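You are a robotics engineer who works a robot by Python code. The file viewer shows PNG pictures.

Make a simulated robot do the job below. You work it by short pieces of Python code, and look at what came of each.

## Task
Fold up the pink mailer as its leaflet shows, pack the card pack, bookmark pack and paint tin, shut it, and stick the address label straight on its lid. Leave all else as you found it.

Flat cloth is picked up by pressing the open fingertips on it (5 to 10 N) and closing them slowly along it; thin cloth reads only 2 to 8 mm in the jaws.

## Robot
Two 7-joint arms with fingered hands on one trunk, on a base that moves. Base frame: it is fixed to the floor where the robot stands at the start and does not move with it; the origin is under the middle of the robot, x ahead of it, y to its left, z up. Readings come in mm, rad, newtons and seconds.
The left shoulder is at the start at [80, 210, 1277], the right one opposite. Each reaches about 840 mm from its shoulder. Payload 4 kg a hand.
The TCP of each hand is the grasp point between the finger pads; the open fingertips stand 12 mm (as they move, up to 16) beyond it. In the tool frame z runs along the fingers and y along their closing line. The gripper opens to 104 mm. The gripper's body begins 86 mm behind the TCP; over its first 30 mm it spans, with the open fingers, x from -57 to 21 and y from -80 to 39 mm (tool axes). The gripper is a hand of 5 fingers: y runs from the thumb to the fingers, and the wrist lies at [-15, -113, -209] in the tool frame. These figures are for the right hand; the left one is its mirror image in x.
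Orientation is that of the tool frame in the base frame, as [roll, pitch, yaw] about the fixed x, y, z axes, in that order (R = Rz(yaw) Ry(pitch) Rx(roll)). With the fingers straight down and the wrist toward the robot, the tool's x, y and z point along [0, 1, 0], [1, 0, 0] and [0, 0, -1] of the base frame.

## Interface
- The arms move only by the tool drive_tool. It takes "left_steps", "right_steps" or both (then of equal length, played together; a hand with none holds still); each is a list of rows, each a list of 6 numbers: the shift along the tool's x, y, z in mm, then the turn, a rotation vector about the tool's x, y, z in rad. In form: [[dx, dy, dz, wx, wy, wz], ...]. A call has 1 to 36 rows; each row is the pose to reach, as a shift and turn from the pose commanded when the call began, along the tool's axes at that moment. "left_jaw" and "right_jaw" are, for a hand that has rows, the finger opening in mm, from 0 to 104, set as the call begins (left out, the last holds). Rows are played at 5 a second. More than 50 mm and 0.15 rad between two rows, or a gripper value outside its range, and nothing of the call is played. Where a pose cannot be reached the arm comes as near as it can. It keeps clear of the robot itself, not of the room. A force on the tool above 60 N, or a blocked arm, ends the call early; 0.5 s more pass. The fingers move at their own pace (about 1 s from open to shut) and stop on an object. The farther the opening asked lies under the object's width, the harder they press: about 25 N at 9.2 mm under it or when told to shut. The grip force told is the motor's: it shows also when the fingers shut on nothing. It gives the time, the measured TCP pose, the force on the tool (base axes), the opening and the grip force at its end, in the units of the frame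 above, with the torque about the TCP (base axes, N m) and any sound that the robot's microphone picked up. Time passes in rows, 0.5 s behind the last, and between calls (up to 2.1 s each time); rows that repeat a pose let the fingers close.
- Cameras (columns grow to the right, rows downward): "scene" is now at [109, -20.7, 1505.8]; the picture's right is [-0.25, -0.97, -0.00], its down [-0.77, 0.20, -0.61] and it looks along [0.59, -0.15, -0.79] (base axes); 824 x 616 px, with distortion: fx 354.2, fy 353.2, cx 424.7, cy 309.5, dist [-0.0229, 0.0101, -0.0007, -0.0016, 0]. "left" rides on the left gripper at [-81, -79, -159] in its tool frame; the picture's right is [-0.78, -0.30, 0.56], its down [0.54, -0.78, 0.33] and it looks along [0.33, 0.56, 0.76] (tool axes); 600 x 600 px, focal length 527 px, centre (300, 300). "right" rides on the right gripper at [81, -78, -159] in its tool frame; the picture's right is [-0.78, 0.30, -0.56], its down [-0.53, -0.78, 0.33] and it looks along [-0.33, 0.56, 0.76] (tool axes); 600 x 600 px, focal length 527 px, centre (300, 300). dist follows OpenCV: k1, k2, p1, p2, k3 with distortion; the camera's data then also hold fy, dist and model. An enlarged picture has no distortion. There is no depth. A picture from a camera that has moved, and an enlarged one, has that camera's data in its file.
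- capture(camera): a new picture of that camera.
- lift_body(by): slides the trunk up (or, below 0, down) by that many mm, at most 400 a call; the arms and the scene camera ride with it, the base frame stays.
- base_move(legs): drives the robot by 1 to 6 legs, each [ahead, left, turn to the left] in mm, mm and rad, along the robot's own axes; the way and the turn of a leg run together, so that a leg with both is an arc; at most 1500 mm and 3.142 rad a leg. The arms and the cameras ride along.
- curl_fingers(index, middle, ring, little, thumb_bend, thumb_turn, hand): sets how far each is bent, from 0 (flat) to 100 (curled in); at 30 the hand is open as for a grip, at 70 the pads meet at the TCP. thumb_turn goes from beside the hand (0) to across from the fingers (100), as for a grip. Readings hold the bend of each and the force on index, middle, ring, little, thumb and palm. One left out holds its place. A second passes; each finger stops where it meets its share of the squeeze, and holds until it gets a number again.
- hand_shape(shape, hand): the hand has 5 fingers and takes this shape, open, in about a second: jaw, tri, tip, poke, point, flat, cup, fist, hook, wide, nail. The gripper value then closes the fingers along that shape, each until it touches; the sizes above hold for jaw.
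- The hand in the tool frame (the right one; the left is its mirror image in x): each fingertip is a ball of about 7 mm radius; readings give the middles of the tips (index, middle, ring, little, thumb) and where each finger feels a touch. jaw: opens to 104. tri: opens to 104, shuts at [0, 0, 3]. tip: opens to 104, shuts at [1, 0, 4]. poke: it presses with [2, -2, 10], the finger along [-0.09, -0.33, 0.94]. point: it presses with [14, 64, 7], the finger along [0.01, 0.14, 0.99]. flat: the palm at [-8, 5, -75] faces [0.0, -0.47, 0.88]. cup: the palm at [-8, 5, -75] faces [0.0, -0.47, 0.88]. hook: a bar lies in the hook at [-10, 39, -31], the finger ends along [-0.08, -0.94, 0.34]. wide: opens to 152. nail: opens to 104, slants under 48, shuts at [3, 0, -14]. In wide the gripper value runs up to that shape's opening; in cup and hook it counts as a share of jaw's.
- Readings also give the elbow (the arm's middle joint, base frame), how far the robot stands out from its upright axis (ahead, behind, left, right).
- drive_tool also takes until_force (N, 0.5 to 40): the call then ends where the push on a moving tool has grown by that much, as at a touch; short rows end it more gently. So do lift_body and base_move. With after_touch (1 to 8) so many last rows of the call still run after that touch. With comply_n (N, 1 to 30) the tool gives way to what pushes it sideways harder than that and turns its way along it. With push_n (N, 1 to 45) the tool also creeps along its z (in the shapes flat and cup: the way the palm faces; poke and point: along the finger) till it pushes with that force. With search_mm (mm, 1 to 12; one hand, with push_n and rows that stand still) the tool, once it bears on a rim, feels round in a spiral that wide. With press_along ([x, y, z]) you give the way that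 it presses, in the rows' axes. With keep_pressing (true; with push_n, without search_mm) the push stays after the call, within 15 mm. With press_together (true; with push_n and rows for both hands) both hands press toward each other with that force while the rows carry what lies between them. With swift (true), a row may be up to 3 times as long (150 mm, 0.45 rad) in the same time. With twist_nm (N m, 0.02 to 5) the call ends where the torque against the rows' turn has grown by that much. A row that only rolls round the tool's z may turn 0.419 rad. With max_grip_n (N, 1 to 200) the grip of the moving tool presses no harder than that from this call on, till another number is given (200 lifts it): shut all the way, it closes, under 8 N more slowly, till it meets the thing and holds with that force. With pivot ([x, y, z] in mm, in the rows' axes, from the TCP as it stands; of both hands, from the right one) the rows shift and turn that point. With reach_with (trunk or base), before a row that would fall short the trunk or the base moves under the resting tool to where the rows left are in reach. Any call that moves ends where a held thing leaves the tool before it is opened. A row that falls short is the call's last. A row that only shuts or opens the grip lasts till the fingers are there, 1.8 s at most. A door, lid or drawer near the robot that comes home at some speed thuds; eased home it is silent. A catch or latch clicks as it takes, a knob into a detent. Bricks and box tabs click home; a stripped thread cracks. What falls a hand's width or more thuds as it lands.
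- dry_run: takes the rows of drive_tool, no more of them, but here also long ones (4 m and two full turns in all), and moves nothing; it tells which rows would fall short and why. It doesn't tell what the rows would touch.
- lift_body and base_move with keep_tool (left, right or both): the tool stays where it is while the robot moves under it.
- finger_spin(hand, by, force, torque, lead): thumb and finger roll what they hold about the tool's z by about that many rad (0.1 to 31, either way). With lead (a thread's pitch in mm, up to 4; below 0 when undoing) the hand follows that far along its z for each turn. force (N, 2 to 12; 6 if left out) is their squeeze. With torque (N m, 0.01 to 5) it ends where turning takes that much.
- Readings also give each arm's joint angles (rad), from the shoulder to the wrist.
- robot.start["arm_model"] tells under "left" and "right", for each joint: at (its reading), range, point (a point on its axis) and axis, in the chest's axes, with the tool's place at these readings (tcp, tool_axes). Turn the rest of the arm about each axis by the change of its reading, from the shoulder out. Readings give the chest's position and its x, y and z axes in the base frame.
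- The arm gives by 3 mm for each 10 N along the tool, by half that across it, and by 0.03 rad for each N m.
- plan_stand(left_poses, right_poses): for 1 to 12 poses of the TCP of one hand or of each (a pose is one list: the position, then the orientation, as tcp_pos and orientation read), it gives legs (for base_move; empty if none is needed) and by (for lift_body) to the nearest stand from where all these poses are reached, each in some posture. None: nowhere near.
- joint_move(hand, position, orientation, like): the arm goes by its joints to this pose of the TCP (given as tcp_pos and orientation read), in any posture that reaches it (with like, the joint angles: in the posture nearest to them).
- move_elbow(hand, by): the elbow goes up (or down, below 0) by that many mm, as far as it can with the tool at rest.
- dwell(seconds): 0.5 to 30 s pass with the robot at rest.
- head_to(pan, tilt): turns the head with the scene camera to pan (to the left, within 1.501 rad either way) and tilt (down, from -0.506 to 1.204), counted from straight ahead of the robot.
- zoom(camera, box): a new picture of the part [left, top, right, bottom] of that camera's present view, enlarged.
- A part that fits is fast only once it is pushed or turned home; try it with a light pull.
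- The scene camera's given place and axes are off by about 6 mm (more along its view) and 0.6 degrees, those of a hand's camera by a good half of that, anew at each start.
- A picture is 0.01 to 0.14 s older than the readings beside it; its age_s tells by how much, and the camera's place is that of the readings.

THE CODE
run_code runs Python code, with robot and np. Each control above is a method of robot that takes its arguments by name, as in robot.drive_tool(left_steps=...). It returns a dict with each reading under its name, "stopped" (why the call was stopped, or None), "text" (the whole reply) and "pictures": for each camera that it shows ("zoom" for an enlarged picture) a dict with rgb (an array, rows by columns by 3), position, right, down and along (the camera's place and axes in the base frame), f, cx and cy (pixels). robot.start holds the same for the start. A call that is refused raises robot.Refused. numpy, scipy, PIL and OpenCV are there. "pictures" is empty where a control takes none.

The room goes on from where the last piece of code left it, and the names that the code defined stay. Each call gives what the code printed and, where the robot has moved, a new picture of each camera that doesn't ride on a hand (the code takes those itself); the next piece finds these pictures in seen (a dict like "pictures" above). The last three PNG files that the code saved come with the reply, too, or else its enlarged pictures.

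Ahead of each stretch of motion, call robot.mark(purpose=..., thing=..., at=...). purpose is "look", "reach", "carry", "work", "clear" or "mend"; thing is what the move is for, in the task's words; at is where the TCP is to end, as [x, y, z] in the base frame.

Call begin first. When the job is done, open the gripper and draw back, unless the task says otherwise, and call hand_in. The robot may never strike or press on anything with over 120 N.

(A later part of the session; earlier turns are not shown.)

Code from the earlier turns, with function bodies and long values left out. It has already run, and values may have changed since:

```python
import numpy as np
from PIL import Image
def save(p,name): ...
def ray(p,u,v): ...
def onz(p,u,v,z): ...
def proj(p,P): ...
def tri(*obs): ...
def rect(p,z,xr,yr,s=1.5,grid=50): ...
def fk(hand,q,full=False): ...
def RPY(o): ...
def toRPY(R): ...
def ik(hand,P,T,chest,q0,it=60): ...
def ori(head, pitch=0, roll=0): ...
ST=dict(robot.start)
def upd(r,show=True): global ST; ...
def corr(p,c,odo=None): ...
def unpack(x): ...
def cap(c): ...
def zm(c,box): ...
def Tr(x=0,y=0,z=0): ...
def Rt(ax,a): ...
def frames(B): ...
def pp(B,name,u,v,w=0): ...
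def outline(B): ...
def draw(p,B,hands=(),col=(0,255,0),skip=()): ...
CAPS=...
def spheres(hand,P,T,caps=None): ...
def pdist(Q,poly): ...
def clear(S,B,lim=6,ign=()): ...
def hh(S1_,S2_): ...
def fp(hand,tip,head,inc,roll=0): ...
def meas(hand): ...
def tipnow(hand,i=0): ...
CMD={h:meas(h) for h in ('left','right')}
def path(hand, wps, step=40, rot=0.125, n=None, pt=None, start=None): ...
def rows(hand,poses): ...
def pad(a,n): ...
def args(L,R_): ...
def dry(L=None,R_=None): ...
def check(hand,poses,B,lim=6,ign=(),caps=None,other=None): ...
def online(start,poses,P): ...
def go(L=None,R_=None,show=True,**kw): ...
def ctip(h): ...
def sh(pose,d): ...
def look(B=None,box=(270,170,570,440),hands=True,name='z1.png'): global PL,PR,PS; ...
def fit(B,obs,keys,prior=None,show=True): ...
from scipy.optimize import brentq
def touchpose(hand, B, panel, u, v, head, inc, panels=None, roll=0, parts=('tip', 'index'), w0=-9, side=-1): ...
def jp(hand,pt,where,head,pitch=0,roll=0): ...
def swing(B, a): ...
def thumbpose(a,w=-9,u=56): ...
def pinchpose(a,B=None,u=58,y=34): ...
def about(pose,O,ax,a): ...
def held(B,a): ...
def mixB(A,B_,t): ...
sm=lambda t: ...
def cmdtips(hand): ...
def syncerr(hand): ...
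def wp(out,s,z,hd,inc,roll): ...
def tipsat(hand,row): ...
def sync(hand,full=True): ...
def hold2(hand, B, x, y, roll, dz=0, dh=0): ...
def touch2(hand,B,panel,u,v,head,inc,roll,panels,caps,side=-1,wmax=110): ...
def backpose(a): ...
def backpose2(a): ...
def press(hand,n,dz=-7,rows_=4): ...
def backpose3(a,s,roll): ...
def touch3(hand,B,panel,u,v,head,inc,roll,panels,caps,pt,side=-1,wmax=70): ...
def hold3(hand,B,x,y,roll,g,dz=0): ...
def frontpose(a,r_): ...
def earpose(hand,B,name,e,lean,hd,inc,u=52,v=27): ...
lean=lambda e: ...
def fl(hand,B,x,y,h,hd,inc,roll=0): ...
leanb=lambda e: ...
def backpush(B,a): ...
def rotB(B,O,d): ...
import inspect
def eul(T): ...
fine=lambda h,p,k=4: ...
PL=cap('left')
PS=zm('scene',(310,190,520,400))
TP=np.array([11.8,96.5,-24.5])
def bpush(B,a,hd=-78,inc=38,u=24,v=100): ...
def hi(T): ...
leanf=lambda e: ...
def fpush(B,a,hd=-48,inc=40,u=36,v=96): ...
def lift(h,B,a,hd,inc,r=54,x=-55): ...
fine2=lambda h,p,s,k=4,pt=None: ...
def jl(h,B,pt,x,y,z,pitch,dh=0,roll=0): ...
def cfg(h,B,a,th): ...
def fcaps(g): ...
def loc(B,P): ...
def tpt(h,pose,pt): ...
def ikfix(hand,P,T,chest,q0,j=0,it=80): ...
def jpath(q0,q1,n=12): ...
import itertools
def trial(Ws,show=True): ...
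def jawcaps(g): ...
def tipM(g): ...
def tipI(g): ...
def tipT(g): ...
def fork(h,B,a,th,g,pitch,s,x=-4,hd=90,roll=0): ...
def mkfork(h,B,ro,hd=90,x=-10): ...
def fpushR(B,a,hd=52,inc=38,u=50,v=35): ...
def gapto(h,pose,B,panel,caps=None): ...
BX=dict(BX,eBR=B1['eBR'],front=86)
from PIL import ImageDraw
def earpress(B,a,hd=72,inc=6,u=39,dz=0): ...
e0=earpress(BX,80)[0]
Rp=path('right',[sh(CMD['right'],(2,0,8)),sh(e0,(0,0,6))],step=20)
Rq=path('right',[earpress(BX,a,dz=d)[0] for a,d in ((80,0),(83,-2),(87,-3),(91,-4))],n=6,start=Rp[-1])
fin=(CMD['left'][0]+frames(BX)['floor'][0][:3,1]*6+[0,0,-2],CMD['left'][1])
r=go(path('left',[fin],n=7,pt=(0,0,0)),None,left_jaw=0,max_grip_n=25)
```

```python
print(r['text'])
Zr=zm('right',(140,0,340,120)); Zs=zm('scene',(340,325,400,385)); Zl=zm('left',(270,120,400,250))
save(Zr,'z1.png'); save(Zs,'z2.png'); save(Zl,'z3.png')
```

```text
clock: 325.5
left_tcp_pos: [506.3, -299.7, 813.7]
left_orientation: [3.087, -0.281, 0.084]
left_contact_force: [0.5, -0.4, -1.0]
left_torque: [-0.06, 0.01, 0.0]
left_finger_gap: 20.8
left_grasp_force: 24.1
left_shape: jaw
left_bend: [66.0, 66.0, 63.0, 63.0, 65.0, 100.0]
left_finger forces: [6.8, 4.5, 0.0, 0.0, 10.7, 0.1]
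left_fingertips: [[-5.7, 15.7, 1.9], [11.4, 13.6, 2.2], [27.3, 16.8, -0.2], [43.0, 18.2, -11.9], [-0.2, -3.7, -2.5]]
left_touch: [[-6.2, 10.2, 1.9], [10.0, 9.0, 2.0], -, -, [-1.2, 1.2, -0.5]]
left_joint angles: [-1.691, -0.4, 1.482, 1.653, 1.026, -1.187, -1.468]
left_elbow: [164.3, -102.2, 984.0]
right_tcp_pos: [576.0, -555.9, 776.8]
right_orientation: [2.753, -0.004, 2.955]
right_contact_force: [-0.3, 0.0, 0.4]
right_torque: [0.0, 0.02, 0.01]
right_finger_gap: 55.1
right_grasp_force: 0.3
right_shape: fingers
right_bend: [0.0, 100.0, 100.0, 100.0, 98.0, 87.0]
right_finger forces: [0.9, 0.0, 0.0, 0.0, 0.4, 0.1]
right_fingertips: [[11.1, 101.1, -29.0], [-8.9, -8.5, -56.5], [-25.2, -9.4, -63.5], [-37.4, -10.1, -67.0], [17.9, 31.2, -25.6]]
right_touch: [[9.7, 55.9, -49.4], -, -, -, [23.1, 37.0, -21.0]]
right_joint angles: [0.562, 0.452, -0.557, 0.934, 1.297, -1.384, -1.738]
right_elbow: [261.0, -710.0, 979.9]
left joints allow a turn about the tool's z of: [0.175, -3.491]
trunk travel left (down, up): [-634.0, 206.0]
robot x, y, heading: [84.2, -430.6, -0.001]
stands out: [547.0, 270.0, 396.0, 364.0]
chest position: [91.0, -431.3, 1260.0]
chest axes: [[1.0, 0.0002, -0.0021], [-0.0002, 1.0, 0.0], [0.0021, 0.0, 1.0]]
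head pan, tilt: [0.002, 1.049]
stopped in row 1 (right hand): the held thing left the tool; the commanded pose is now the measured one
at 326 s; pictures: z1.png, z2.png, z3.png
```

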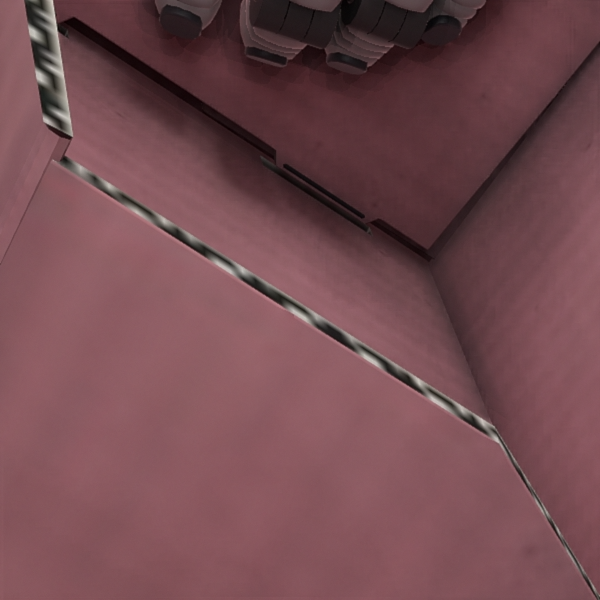

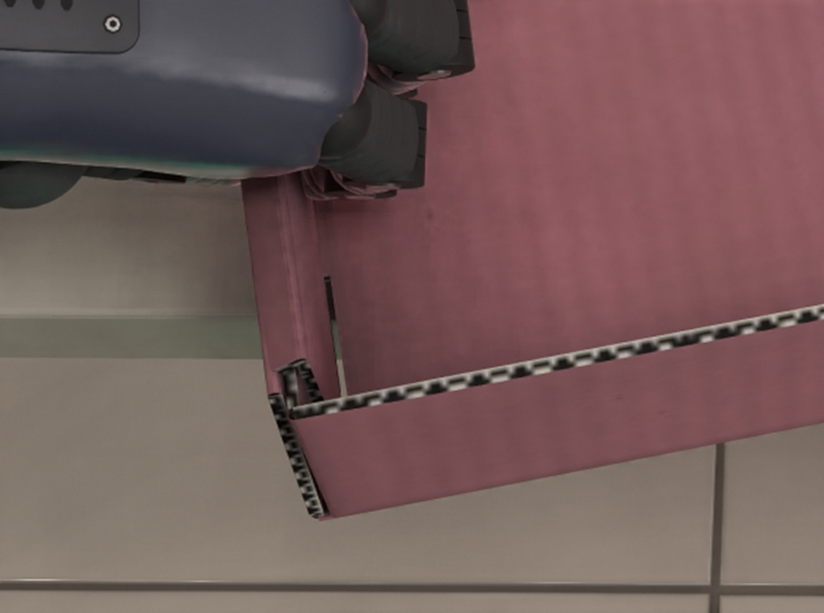

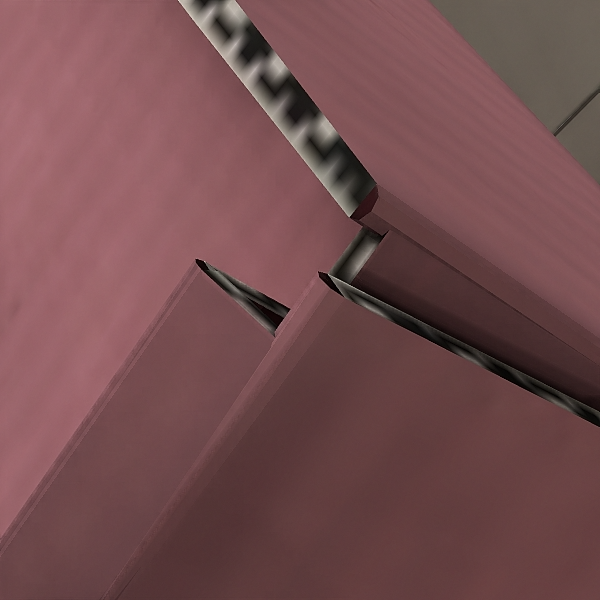

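```python
obs=[(PS,'lid',145,105,198,199),(PS,'lid',145,-105,546,146),(PS,'wingR',59.5,119,629,164),(PS,'wingL',59.5,119,107,237),(PS,'back',68,113,218,311),(PS,'back',68,-113,529,263),
(PS,'floor',-74,116,254,540),(PS,'inR',65.5,-68.5,754,433),(PS,'outR',68,-76,665,461),(PS,'front',68,-113,245,512),(PS,'front',68,113,584,448),(PS,'eFR',70,50,563,365),(PS,'floor',-74,-116,577,479),
(Zs,'outL',68,76,274,397),(Zs,'front',68,-113,293,412),(Zs,'floor',-74,116,318,517),(Zs,'spL',7,71.5,302,362),
(PL,'floor',-74,116,489,260),(Zl,'front',68,-113,365,200),(Zl,'outL',68,76,325,277),(Zl,'spL',7,71.5,200,264),(Zl,'spL',0,71.5,275,333),(PL,'back',68,113,103,484),
(PR,'outR',68,-76,53,469),(PR,'floor',-74,-116,67,244),(PR,'eFR',70,50,345,210),(PR,'eBR',70,50,357,228)]
B0=rotB(dict(BX,spL=80,inL=100,front=86,back=88),pp(BX,'floor',-5,110),5); B0['y']-=8
B1=fit(B0,obs,['x','y','z','yaw','outL','spL','front','back','lid','eBR','eFR'])
B1['inL']=181-B1['spL']
Image.fromarray(draw(PS,B1)).save('z3.png');Image.fromarray(draw(Zr,B1)).save('z1.png');Image.fromarray(draw(Zl,B1)).save('z2.png')
print([loc(B1,tipnow('left',i)) for i in range(5)])
```

```text
{'x': 534.4, 'y': -414.6, 'z': 786.0, 'yaw': 12.0, 'outL': 91.7, 'spL': 56.5, 'front': 85.8, 'back': 91.7, 'lid': 3.9, 'eBR': 86.9, 'eFR': 85.8} res [3.2 1.6 5.  3.7 3.2 1.1 1.5 4.5 3.3 0.4 2.2 1.2 0.4 0.9 1.7 0.7 0.6 3.4 2.9 1.3 1.3 1.5 3.6 0.9 0.9 3.1 0.6]
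[array([ -9.7, 106. ,  24.2]), array([  7.3, 105.5,  28.8]), array([ 21.9, 105.9,  36.3]), array([ 30.7, 102.5,  50.8]), array([ -4. , 125.1,  27.4])]
at 326 s; pictures: z3.png, z1.png, z2.png
```

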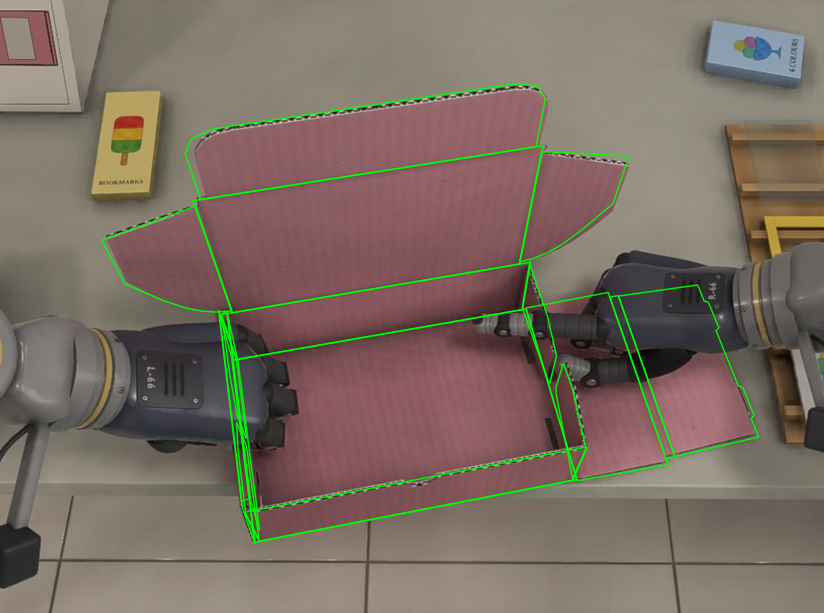

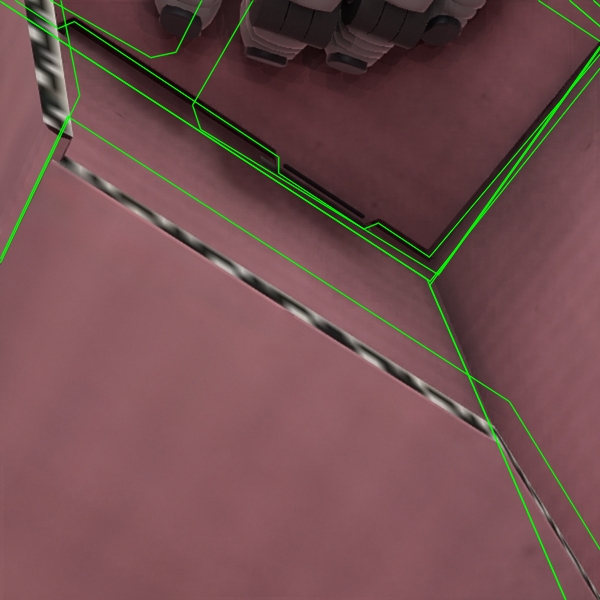

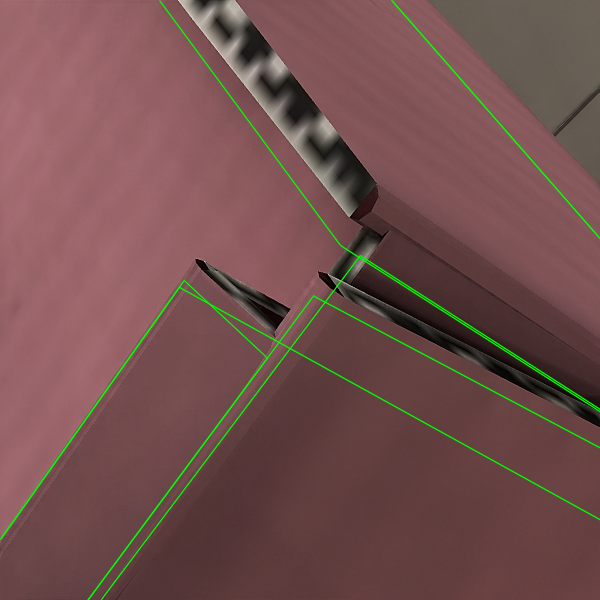

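```python
for sp in (50,60,70,80,90):
    B=dict(B1,spL=sp,inL=181-sp,z=789)
    a,b,c,o0,o1=[pp(B,*q) for q in (('spL',0,71.5),('spL',7,71.5),('inL',20,70.3),('outL',68,76),('outL',48,75.7))]
    print(sp,proj(Zl,b)-proj(Zl,a),proj(Zl,c)-proj(Zl,b),proj(Zl,o1)-proj(Zl,o0),'|',proj(Zs,b)-proj(Zs,a),proj(Zs,b)-proj(Zs,o0))
Zl2=zm('left',(295,155,365,215)); save(Zl2,'z1.png')
Zr2=zm('right',(215,35,295,100)); save(Zr2,'z2.png')
Zl3=zm('left',(380,200,520,340)); save(Zl3,'z3.png')
```

```text
50 [-89.8 -78.3] [237.4 139.1] [237.9 126.1] | [ 26.6 -14.8] [ 23.9 -37.7]
60 [-80.2 -78.1] [235.  138.2] [237.9 126.1] | [ 31.2 -13.3] [ 28.4 -36.2]
70 [-68.4 -75.5] [232.5 137.1] [237.9 126.1] | [ 34.8 -11.5] [ 32.  -34.4]
80 [-54.8 -70.7] [230.1 135.9] [237.9 126.1] | [37.3 -9.3] [ 34.6 -32.2]
90 [-39.7 -63.9] [227.7 134.7] [237.9 126.1] | [38.7 -6.9] [ 36.  -29.8]
at 326 s; pictures: z1.png, z2.png, z3.png
```

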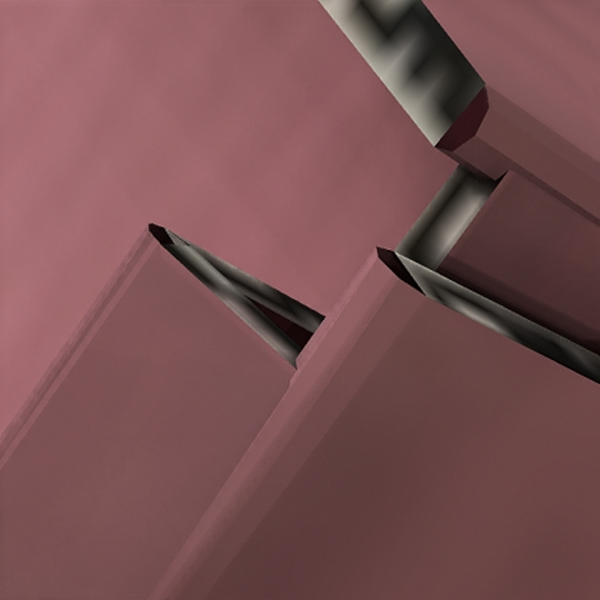

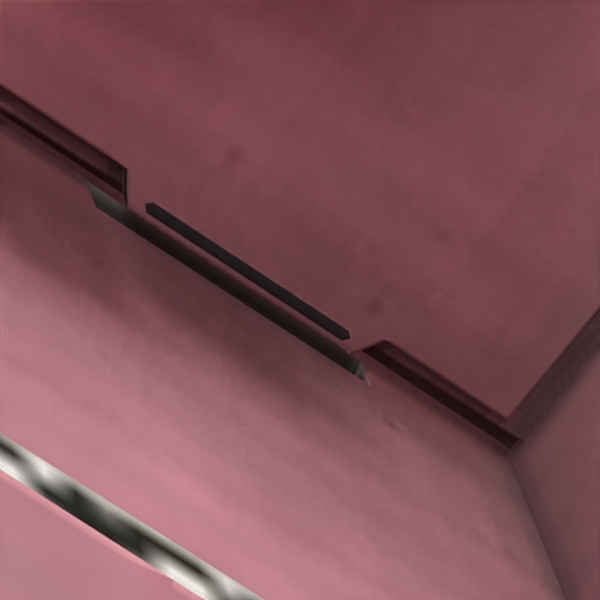

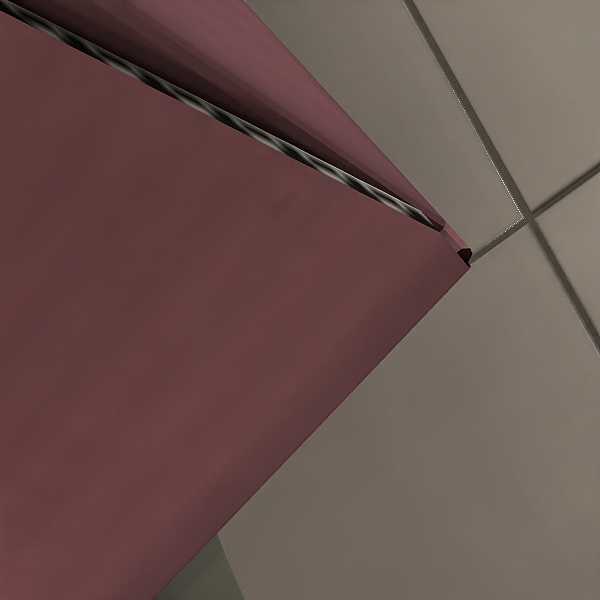

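```python
BX=dict(B1,spL=59,inL=122,z=783)
Lnow=meas('left'); Lnow=(Lnow[0]+[0,0,-5],Lnow[1]); Ln=spheres('left',*Lnow,jawcaps(8))
res=[]
for x,hd,inc,ro in itertools.product((-62,-54,-46,-38,-30,46,54),(10,30,50,70,90,110),(35,45,55,65,75),(-30,-15,0,15,30)):
    p=fp('right',pp(BX,'floor',x,109.5,79.5),BX['yaw']+hd,inc,ro); S=spheres('right',*p)
    c=hh(S,Ln); cb=min([v for k,v in clear(S,BX,lim=30).items() if k[0]!='tip']+[30])
    mcp=p[0]+p[1]@np.array([8,20,-68.]); lev=np.linalg.norm((mcp-tpt('right',p,TP))[:2])
    res.append((min(c[0],cb),x,hd,inc,ro,round(lev),c,cb))
for x in (-62,-54,-46,-38,-30,46,54):
    rr=sorted([q for q in res if q[1]==x and q[0]>=6],key=lambda q:q[5]+abs(q[4])*0.2)[:4]
    for q in rr: print(q)
```

```text
(6, -62, 10, 75, 0, 21, (6, 'index', 'palm'), 17.0)
(6, -62, 70, 75, 0, 21, (6, 'index', 'palm'), 17.1)
(6, -62, 90, 75, 0, 21, (6, 'index', 'palm'), 17.1)
(6, -62, 110, 75, 0, 21, (6, 'index', 'palm'), 17.1)
(6, -54, 70, 75, -30, 44, (6, 'tip', 'palm'), 15.5)
(6, -54, 90, 75, -30, 44, (6, 'tip', 'palm'), 15.0)
(6, -54, 110, 75, -30, 44, (6, 'tip', 'palm'), 14.9)
(6, -54, 50, 65, -30, 51, (6, 'tip', 'palm'), 15.4)
at 326 s; pictures: none, as the robot has not moved
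```

```python
sync('left');sync('right')
print(CMD['left'][0],meas('left')[0])
for dx,dy,rot in ((34,0,0),(34,0,-6),(34,0,-12),(25,15,-12),(34,25,-16)):
    e=sh(about(CMD['left'],CMD['left'][0],(0,0,1),rot),(dx,dy,-5))
    print(dx,dy,rot,robot.dry_run(**args(path('left',[e],n=4,pt=(0,0,0)),None))['text'].split('\n')[0][:170])
```

```text
sync left [-0.1 -0.2  2. ] 0.004
sync right [ 0.2 -0.4  0.5] 0.004
[ 504.8 -298.9  814.9] [ 506.3 -299.5  813.6]
34 0 0 left hand would fall short: row 3, 4 (row 3: joint 1 at its end (1 is at the shoulder); short by 5.0 mm and 0.0 rad; another posture of the arm reaches the last pose; wit
34 0 -6 left hand would fall short: row 3, 4 (row 3: joint 1 at its end (1 is at the shoulder); short by 10.0 mm and 0.035 rad; another posture of the arm reaches the last pose; 
34 0 -12 left hand would fall short: row 2, 3, 4 (row 2: joint 1 at its end (1 is at the shoulder); short by 5.0 mm and 0.035 rad; another posture of the arm reaches the last pose
25 15 -12 left hand would fall short: row 3, 4 (row 3: joint 1 at its end (1 is at the shoulder); short by 8.0 mm and 0.052 rad; another posture of the arm reaches the last pose; w
34 25 -16 left hand would fall short: row 2, 3, 4 (row 2: joint 1 at its end (1 is at the shoulder); short by 6.0 mm and 0.035 rad; another posture of the arm reaches the last pose
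at 326 s; pictures: scene
```

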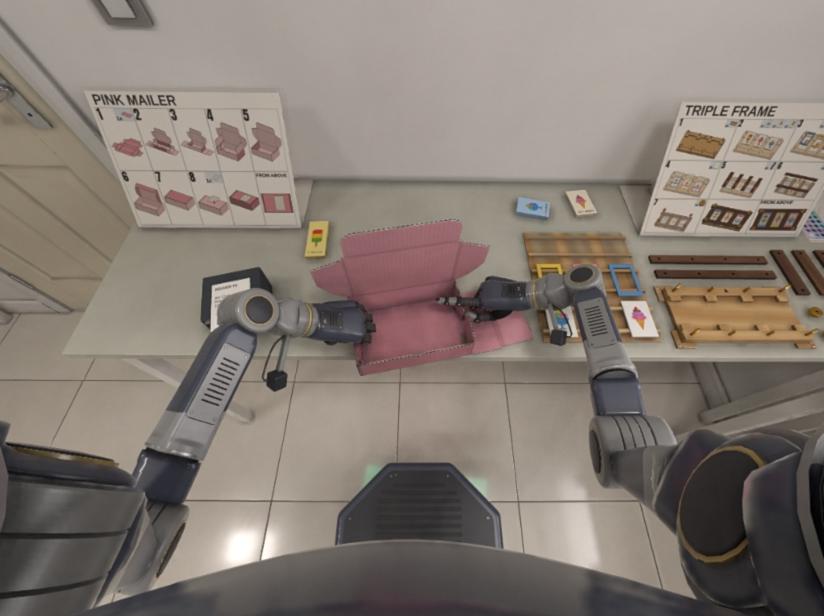

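```python
Pb=meas('left')[0]
robot.mark(purpose='carry',thing='pink mailer: left wall fully onto the table',at=[float(v) for v in Pb+[35,0,0]])
r=upd(robot.base_move(legs=[[35,0,0]]))
d=meas('left')[0]-Pb; print(d,ST['robot x, y, heading'])
CMD['left']=sh(CMD['left'],d);CMD['right']=sh(CMD['right'],d)
sync('left');sync('right')
BX=dict(BX,x=BX['x']+d[0],y=BX['y']+d[1])
look(dict(BX,z=786),(310,190,520,400))
```

```text
t 327.8 stopped: None
left [541.1, -299.5, 812.7] [3.089, -0.278, 0.085] F [-0.4, -0.1, -0.3] gap 11.3 ff [11.3, 6.6, 1.2, 0.1, 19.1, 0.0]
right [612.4, -554.7, 777.2] [2.754, -0.004, 2.955] F [-0.1, 0.0, -0.1] gap 54.1 ff [0.1, 0.1, 0.0, 0.0, 0.0, 0.1]
  > left_touch: [[-6.6, 8.3, 3.1], [10.8, 5.5, 2.6], [26.9, 4.3, -1.6], -, [-0.8, -1.3, 1.1]]
[34.8  0.  -0.9] [127.9, -430.9, -0.001]
sync left [0.4 0.1 0.4] 0.002
sync right [0.3 0.  1.1] 0.001
at 328 s; pictures: scene, z1.png, z2.png
```

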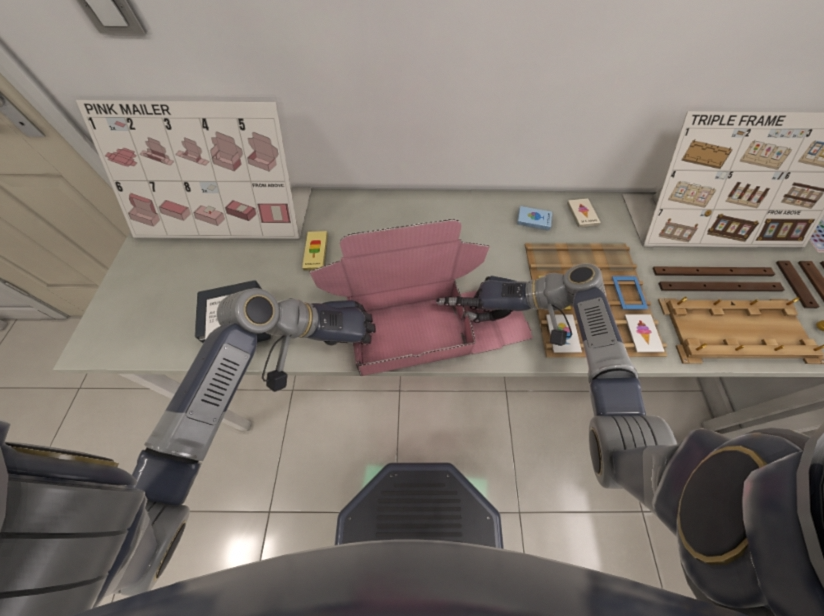

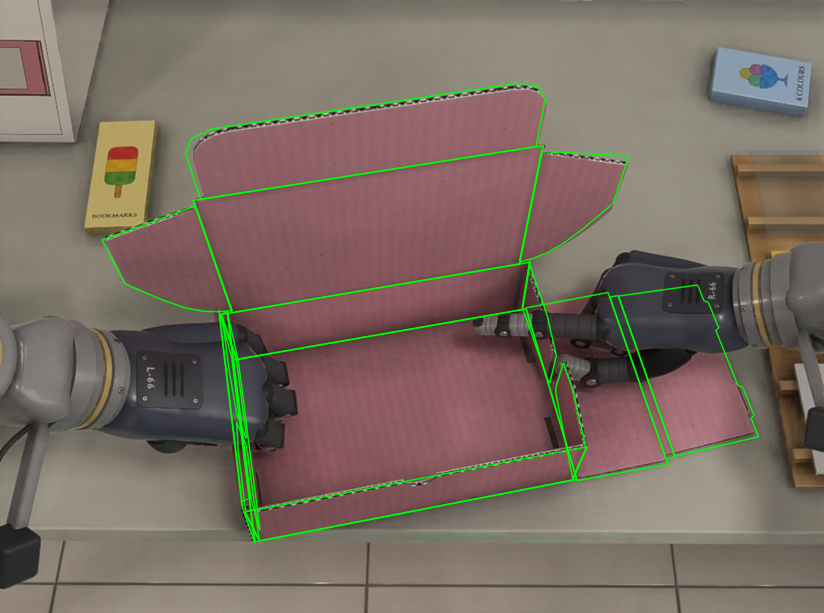

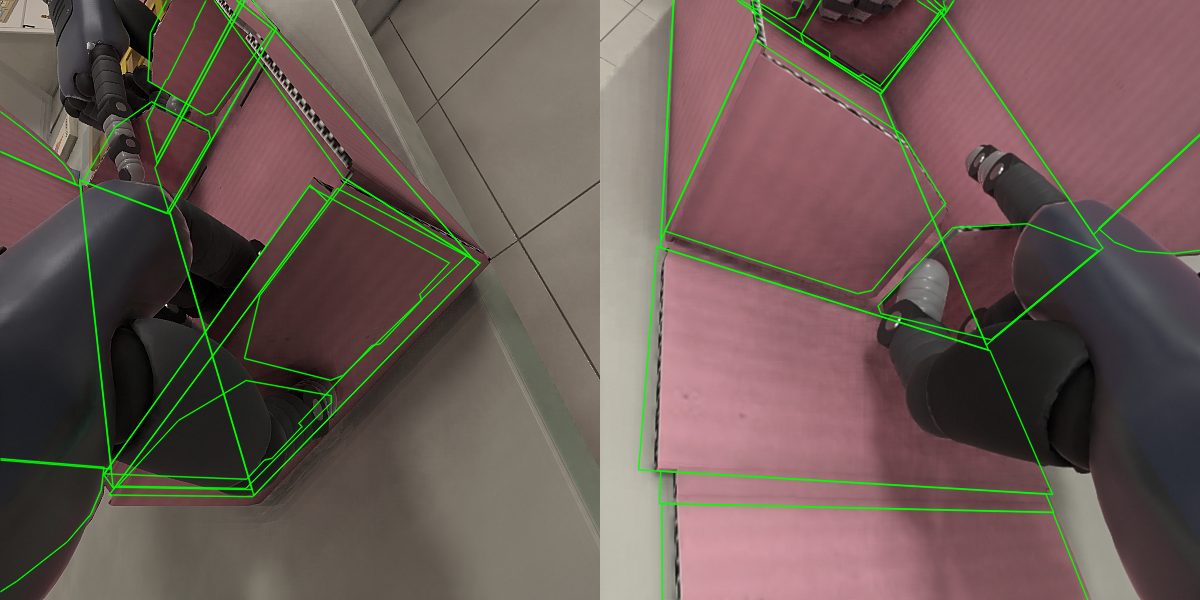

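```python
src=inspect.getsource(frames).replace("@Rt('z',B['yaw']);","@Rt('z',B['yaw'])@Tr(0,-116)@Rt('x',B.get('roll',0))@Rt('y',B.get('pit',0))@Tr(0,116);")
exec(src); print(Rt('x',10)[:3,:3].round(2).tolist())
obs=[(PS,'lid',145,105,198,199),(PS,'lid',145,-105,546,146),(PS,'back',68,113,218,311),(PS,'back',68,-113,529,263),
(PS,'floor',-74,116,254,540),(PS,'front',68,-113,245,512),(PS,'front',68,113,584,448),(PS,'floor',-74,-116,577,479),
(PL,'floor',-74,116,490,260),(PL,'front',68,-113,349,163),(PL,'outL',68,76,341,180),(PL,'spL',7,71.5,313,177),(PL,'floor',74,116,262,504),(PL,'outL',68,-76,108,503),(PL,'back',68,113,103,484),
(PR,'floor',-74,-116,67,244),(PR,'front',68,113,163,50),(PR,'floor',74,116,284,85)]
B1=fit(dict(BX,roll=1,pit=0,z=783),obs,['x','y','yaw','roll','pit','outL','front','back','lid'])
print(pp(B1,'floor',0,116),pp(B1,'spL',7,60),[loc(B1,tipnow('left',i)) for i in (0,4)])
Image.fromarray(np.hstack([draw(PL,B1),draw(PR,B1)])).save('z2.png')
```

```text
[[1.0, 0.0, 0.0], [0.0, 0.98, -0.17], [0.0, 0.17, 0.98]]
{'x': 568.5, 'y': -412.6, 'yaw': 12.8, 'roll': 1.5, 'pit': -0.5, 'outL': 89.0, 'front': 86.2, 'back': 90.9, 'lid': 4.5} res [0.7 0.3 2.2 1.3 2.6 1.1 2.1 2.1 3.4 2.5 0.5 0.6 5.2 1.8 1.9 3.7 1.6 3.3]
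[ 542.7 -299.5  789.1] [ 485.1 -319.5  860.1] [array([ -8.7, 103.8,  19.5]), array([ -1.7, 123.6,  23.3])]
at 328 s; pictures: z2.png
```

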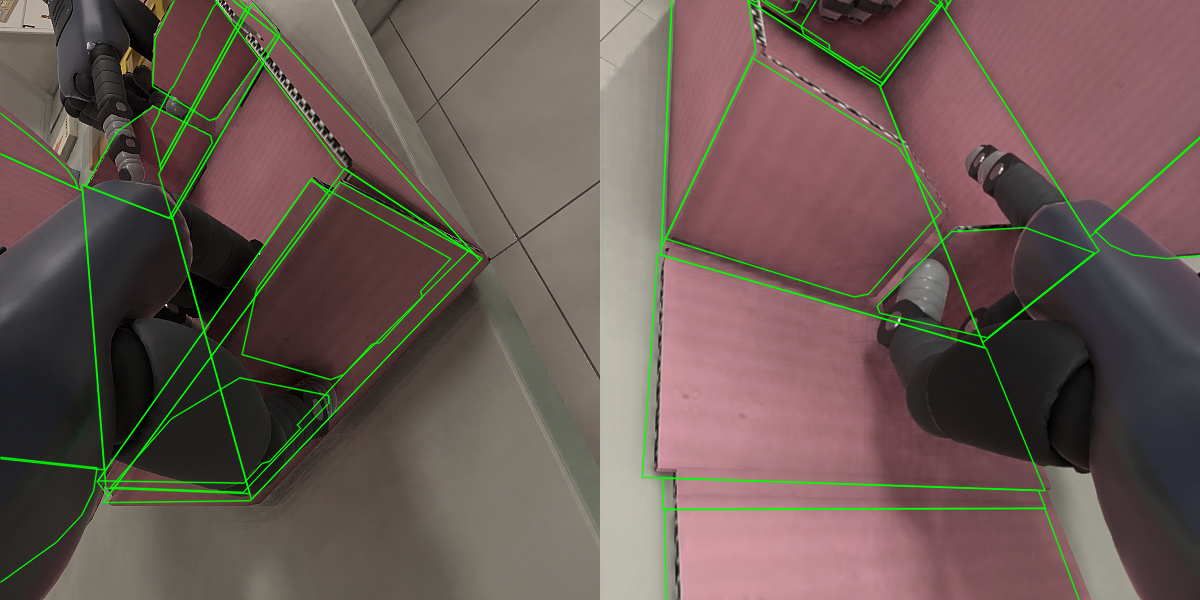

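```python
BX=dict(B1,roll=0,pit=0)
Ld=sh(CMD['left'],(0,0,-8)); Ln=spheres('left',*sh(meas('left'),(0,0,-7)),jawcaps(6))
best=[]
for x,hd,inc,ro in itertools.product((-62,-59,-56),(30,45,60,75),(62,68,74),(-12,-6,0)):
    p=fp('right',pp(BX,'floor',x,110,79.5),BX['yaw']+hd,inc,ro); S=spheres('right',*p)
    mcp=p[0]+p[1]@np.array([8,20,-68.]); lev=np.linalg.norm((mcp-tpt('right',p,TP))[:2])
    best.append((hh(S,Ln),x,hd,inc,ro,round(lev)))
for q in sorted([b for b in best if b[0][0]>=3],key=lambda q:q[5])[:14]: print(q)
```

```text
((8, 'index', 'palm'), -62, 30, 74, -6, 22)
((8, 'index', 'palm'), -62, 30, 74, 0, 22)
((9, 'index', 'palm'), -62, 45, 74, -6, 22)
((8, 'index', 'palm'), -62, 45, 74, 0, 22)
((9, 'index', 'palm'), -62, 60, 74, -6, 22)
((8, 'index', 'palm'), -62, 60, 74, 0, 22)
((10, 'index', 'palm'), -62, 75, 74, -6, 22)
((8, 'index', 'palm'), -62, 75, 74, 0, 22)
((5, 'index', 'palm'), -59, 30, 74, -6, 22)
((5, 'index', 'palm'), -59, 30, 74, 0, 22)
((6, 'index', 'palm'), -59, 45, 74, -6, 22)
((5, 'index', 'palm'), -59, 45, 74, 0, 22)
((6, 'index', 'palm'), -59, 60, 74, -6, 22)
((5, 'index', 'palm'), -59, 60, 74, 0, 22)
at 328 s; pictures: none, as the robot has not moved
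```

```python
def spine(B,dz,x=-60,y=110.5): return fp('right',pp(B,'floor',x,y,79.6+dz),B['yaw']+50,72,-4)
wR=[sh(CMD['right'],(-2,-3,50)),fl('right',BX,0,-45,128,62,28),fl('right',BX,-55,55,115,52,60),spine(BX,20,x=-66,y=102),spine(BX,9)]
Rp=path('right',wR,step=42)
F_=fine2('right',Rp,CMD['right'])
check('right',F_[1:],BX,lim=14); print(min(hh(spheres('right',*p),Ln)+(i,) for i,p in enumerate(F_)),len(F_))
Lp=path('left',[Ld],n=4,pt=(0,0,0))
tx=robot.dry_run(**args(Lp,Rp+[spine(BX,-8)]))['text']; print(tx)
```

```text
right 47 rows; near: {('thumb', 'eBR'): (0.9, 0), ('thumb', 'eFR'): (2.1, 0), ('tip', 'spL'): (8.8, 46), ('tip', 'inL'): (9.4, 46)} 
(8, 'tip', 'palm', 47) 48
every row is in reach
left fingertips at the last pose, as now bent (base frame): [[535.0, -312.0, 802.0], [552.0, -309.0, 807.0], [567.0, -306.0, 816.0], [578.0, -306.0, 830.0], [539.0, -293.0, 806.0]]
right fingertips at the last pose, as now bent (base frame): [[487.0, -315.0, 856.0], [474.0, -371.0, 952.0], [489.0, -376.0, 959.0], [501.0, -379.0, 963.0], [456.0, -355.0, 902.0]]
at 328 s; pictures: scene
```

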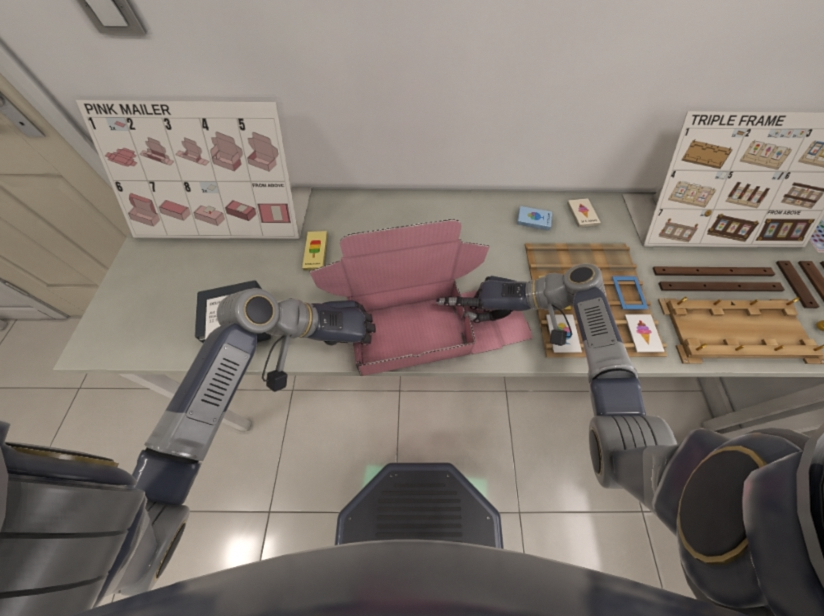

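```python
wR[0]=sh(CMD['right'],(0,-12,50))
Rp=path('right',wR,step=42)
robot.mark(purpose='reach',thing='left wall spine: press tabs home',at=[float(v) for v in Rp[-1][0]])
r=go(Lp,Rp)
print(ST['right_fingertips'][0])
look(BX,(310,190,520,400))
Zl=zm('left',(240,60,420,240)); Image.fromarray(draw(Zl,BX)).save('z3.png')
```

```text
t 331.4 stopped: None
left [539.9, -299.8, 809.3] [3.083, -0.282, 0.084] F [-0.6, -1.3, 6.6] gap 11.8 ff [10.9, 8.5, 1.1, 0.0, 20.4, 0.0]
right [455.3, -396.6, 924.0] [-2.375, 0.073, 2.664] F [-0.2, -0.1, 0.2] gap 51.2 ff [0.0, 0.0, 0.0, 0.0, 0.0, 0.1]
  > left_touch: [[-6.2, 7.2, 1.7], [10.1, 5.7, 2.1], [26.4, 4.6, -2.2], -, [-1.9, -2.5, 1.4]]
  > left joints allow a turn about the tool's z of: [0.175, -2.094]
  > right joints allow a turn about the tool's z of: [1.745, -1.571]
  left tip [ 535.6 -312.2  805. ] err 3.1 q [-1.69, -0.39, 1.48, 1.64, 1.03, -1.17, -1.48]
  right tip [ 487.  -315.6  874.9] err 3.7 q [-0.15, 0.91, -1.15, 1.45, 0.79, -1.95, 0.26]
[12.6, 95.8, -25.2]
at 331 s; pictures: scene, z1.png, z2.png, z3.png
```

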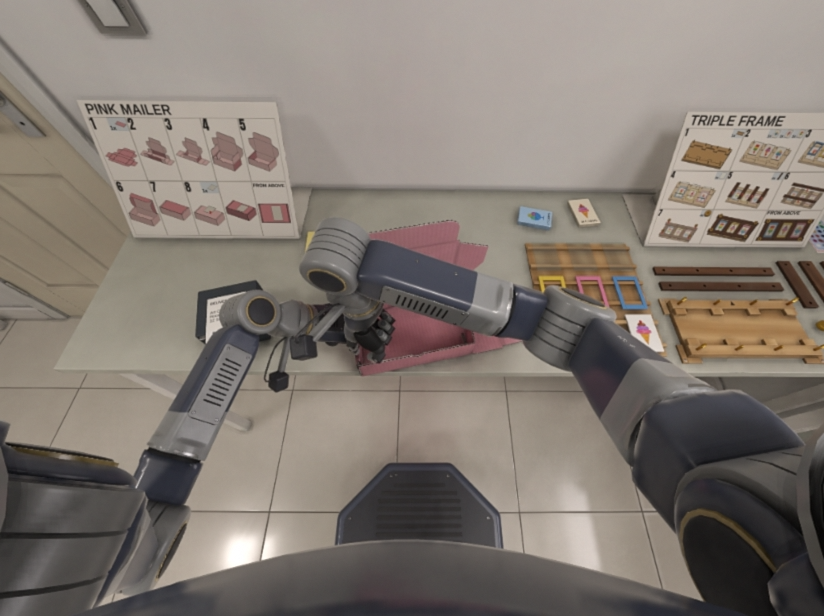

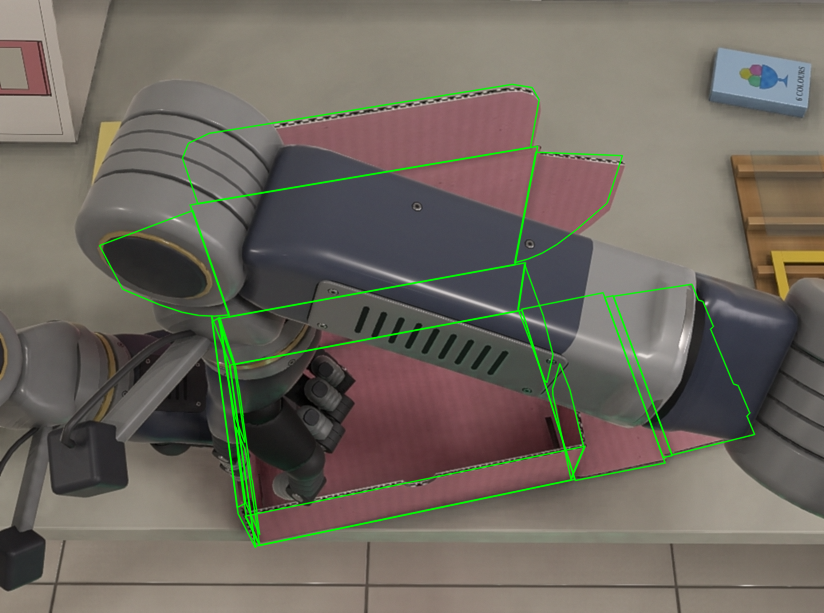

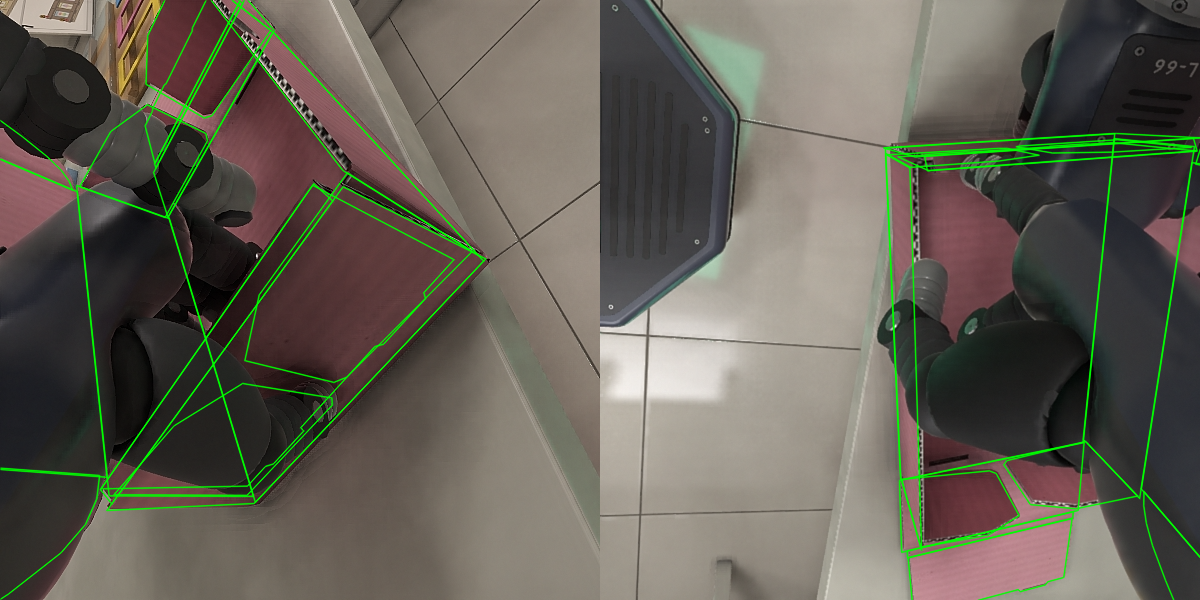

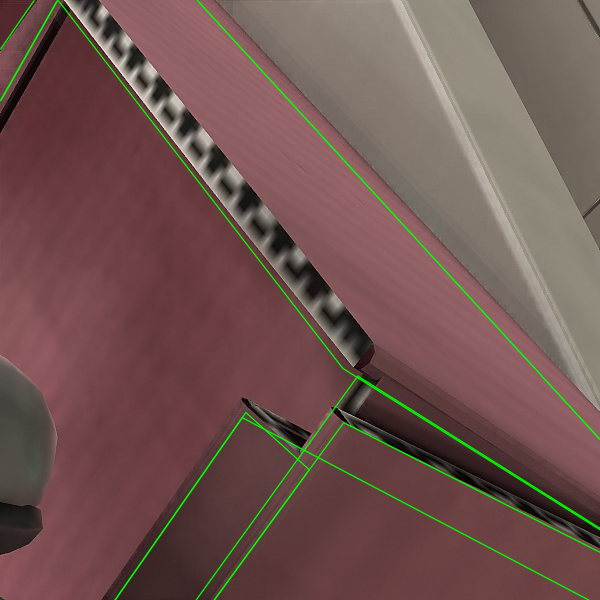

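```python
t=tipnow('right'); print(loc(BX,t),proj(PL,t),PL['f']*7/((t-PL['position'])@PL['along']))
Zl=zm('left',(180,130,360,310)); im=Image.fromarray(draw(Zl,BX)); d=ImageDraw.Draw(im)
for c,col in ((t,(255,255,0)),(t-[0,0,12],(0,255,255))):
    u,v=proj(Zl,c); k=Zl['f']*7/((c-Zl['position'])@Zl['along']); d.ellipse((u-k,v-k,u+k,v+k),outline=col)
im.save('z1.png')
Zr=zm('right',(280,110,440,230)); save(Zr,'z2.png'); Image.fromarray(draw(Zr,BX)).save('z3.png')
```

```text
[-57.9 112.6  91.9] [223.1 202.3] 28.51295456847223
at 331 s; pictures: z1.png, z2.png, z3.png
```

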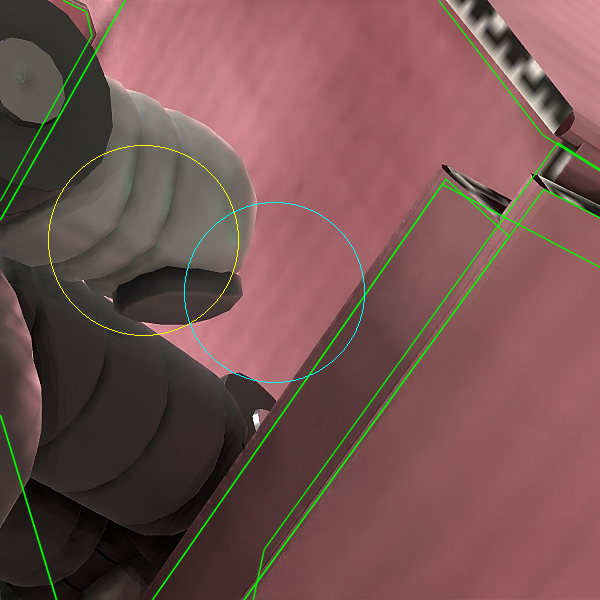

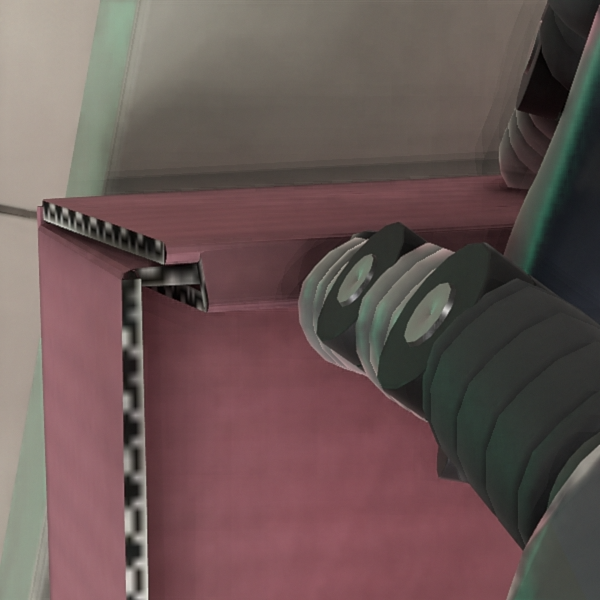

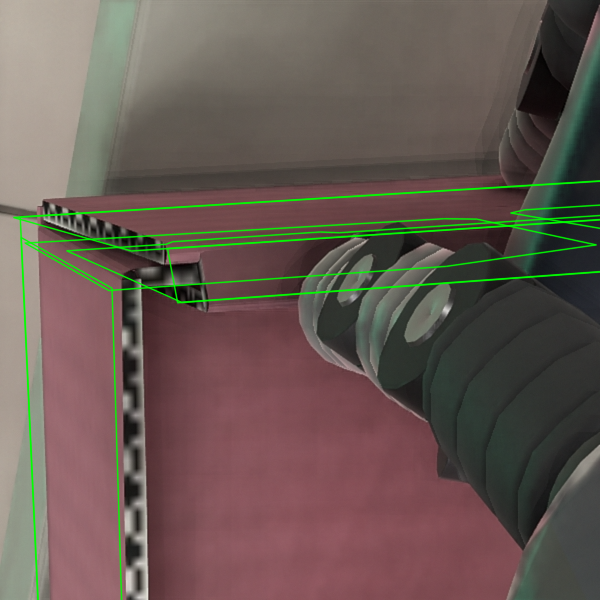

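```python
ey=frames(BX)['floor'][0][:3,1]
Rp=[sh(CMD['right'],-ey*0.7+[0,0,-z]) for z in (5,9,12,15,18,21,24)]
robot.mark(purpose='work',thing='left wall spine: press tabs home',at=[float(v) for v in Rp[3][0]])
r=go(None,Rp,until_force=22)
print(ST['right_fingertips'][0],loc(BX,tipnow('right')))
Zl=zm('left',(180,130,400,350)); Zr=zm('right',(260,90,460,250)); save(Zl,'z1.png'); save(Zr,'z2.png')
```

```text
t 333.3 stopped: None
left [539.8, -299.9, 809.3] [3.085, -0.284, 0.085] F [0.1, -0.8, 5.8] gap 11.8 ff [11.0, 8.6, 1.0, 0.1, 20.0, 0.1]
right [453.9, -397.4, 901.6] [-2.414, 0.064, 2.671] F [-1.4, 0.8, 13.0] gap 52.7 ff [12.1, 0.1, 0.0, 0.0, 0.0, 0.0]
  > left_touch: [[-6.1, 7.8, 2.1], [10.1, 6.1, 1.4], [25.4, 3.9, -1.2], -, [-0.1, -1.8, 1.0]]
  > right_touch: [[11.0, 99.0, -23.0], -, -, -, -]
  > right joints allow a turn about the tool's z of: [1.571, -1.571]
  right tip [ 485.9 -312.3  855.2] err 4.5 q [-0.08, 0.94, -1.3, 1.46, 0.87, -1.82, 0.29]
[13.0, 97.8, -26.0] [-58.3 116.1  72.2]
at 333 s; pictures: scene, z1.png, z2.png
```

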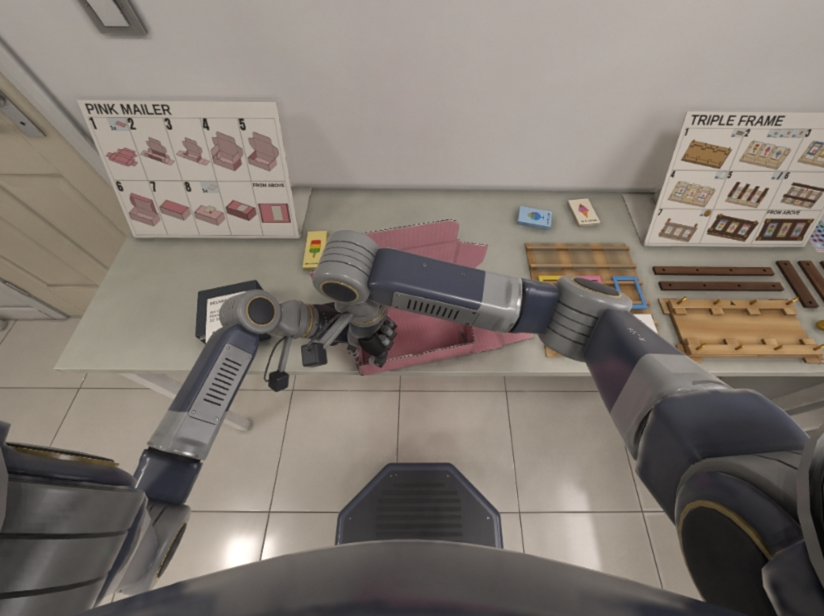

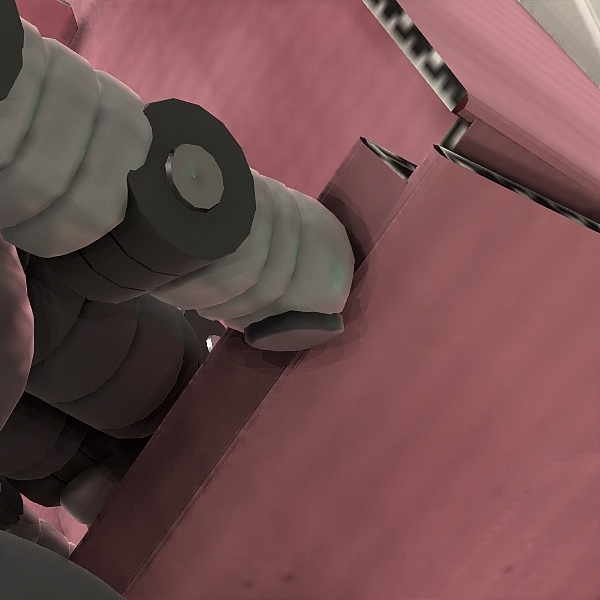

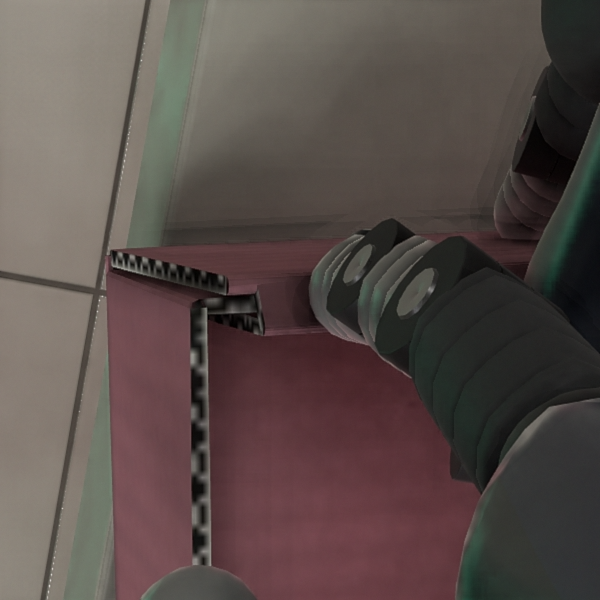

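```python
c=CMD['right']
Rp=[sh(c,[0,0,11]),sh(c,-ey*6+[0,0,14])]
r=go(None,Rp,show=False); print(loc(BX,tipnow('right')),ST['right_contact_force'],ST['right_fingertips'][0])
Zl=zm('left',(180,130,400,350)); Zr=zm('right',(260,90,460,250)); save(Zl,'z1.png'); save(Zr,'z2.png')
```

```text
[-59.6 102.8  78.3] [-0.4, -0.3, 0.3] [10.7, 94.8, -23.0]
at 334 s; pictures: scene, z1.png, z2.png
```

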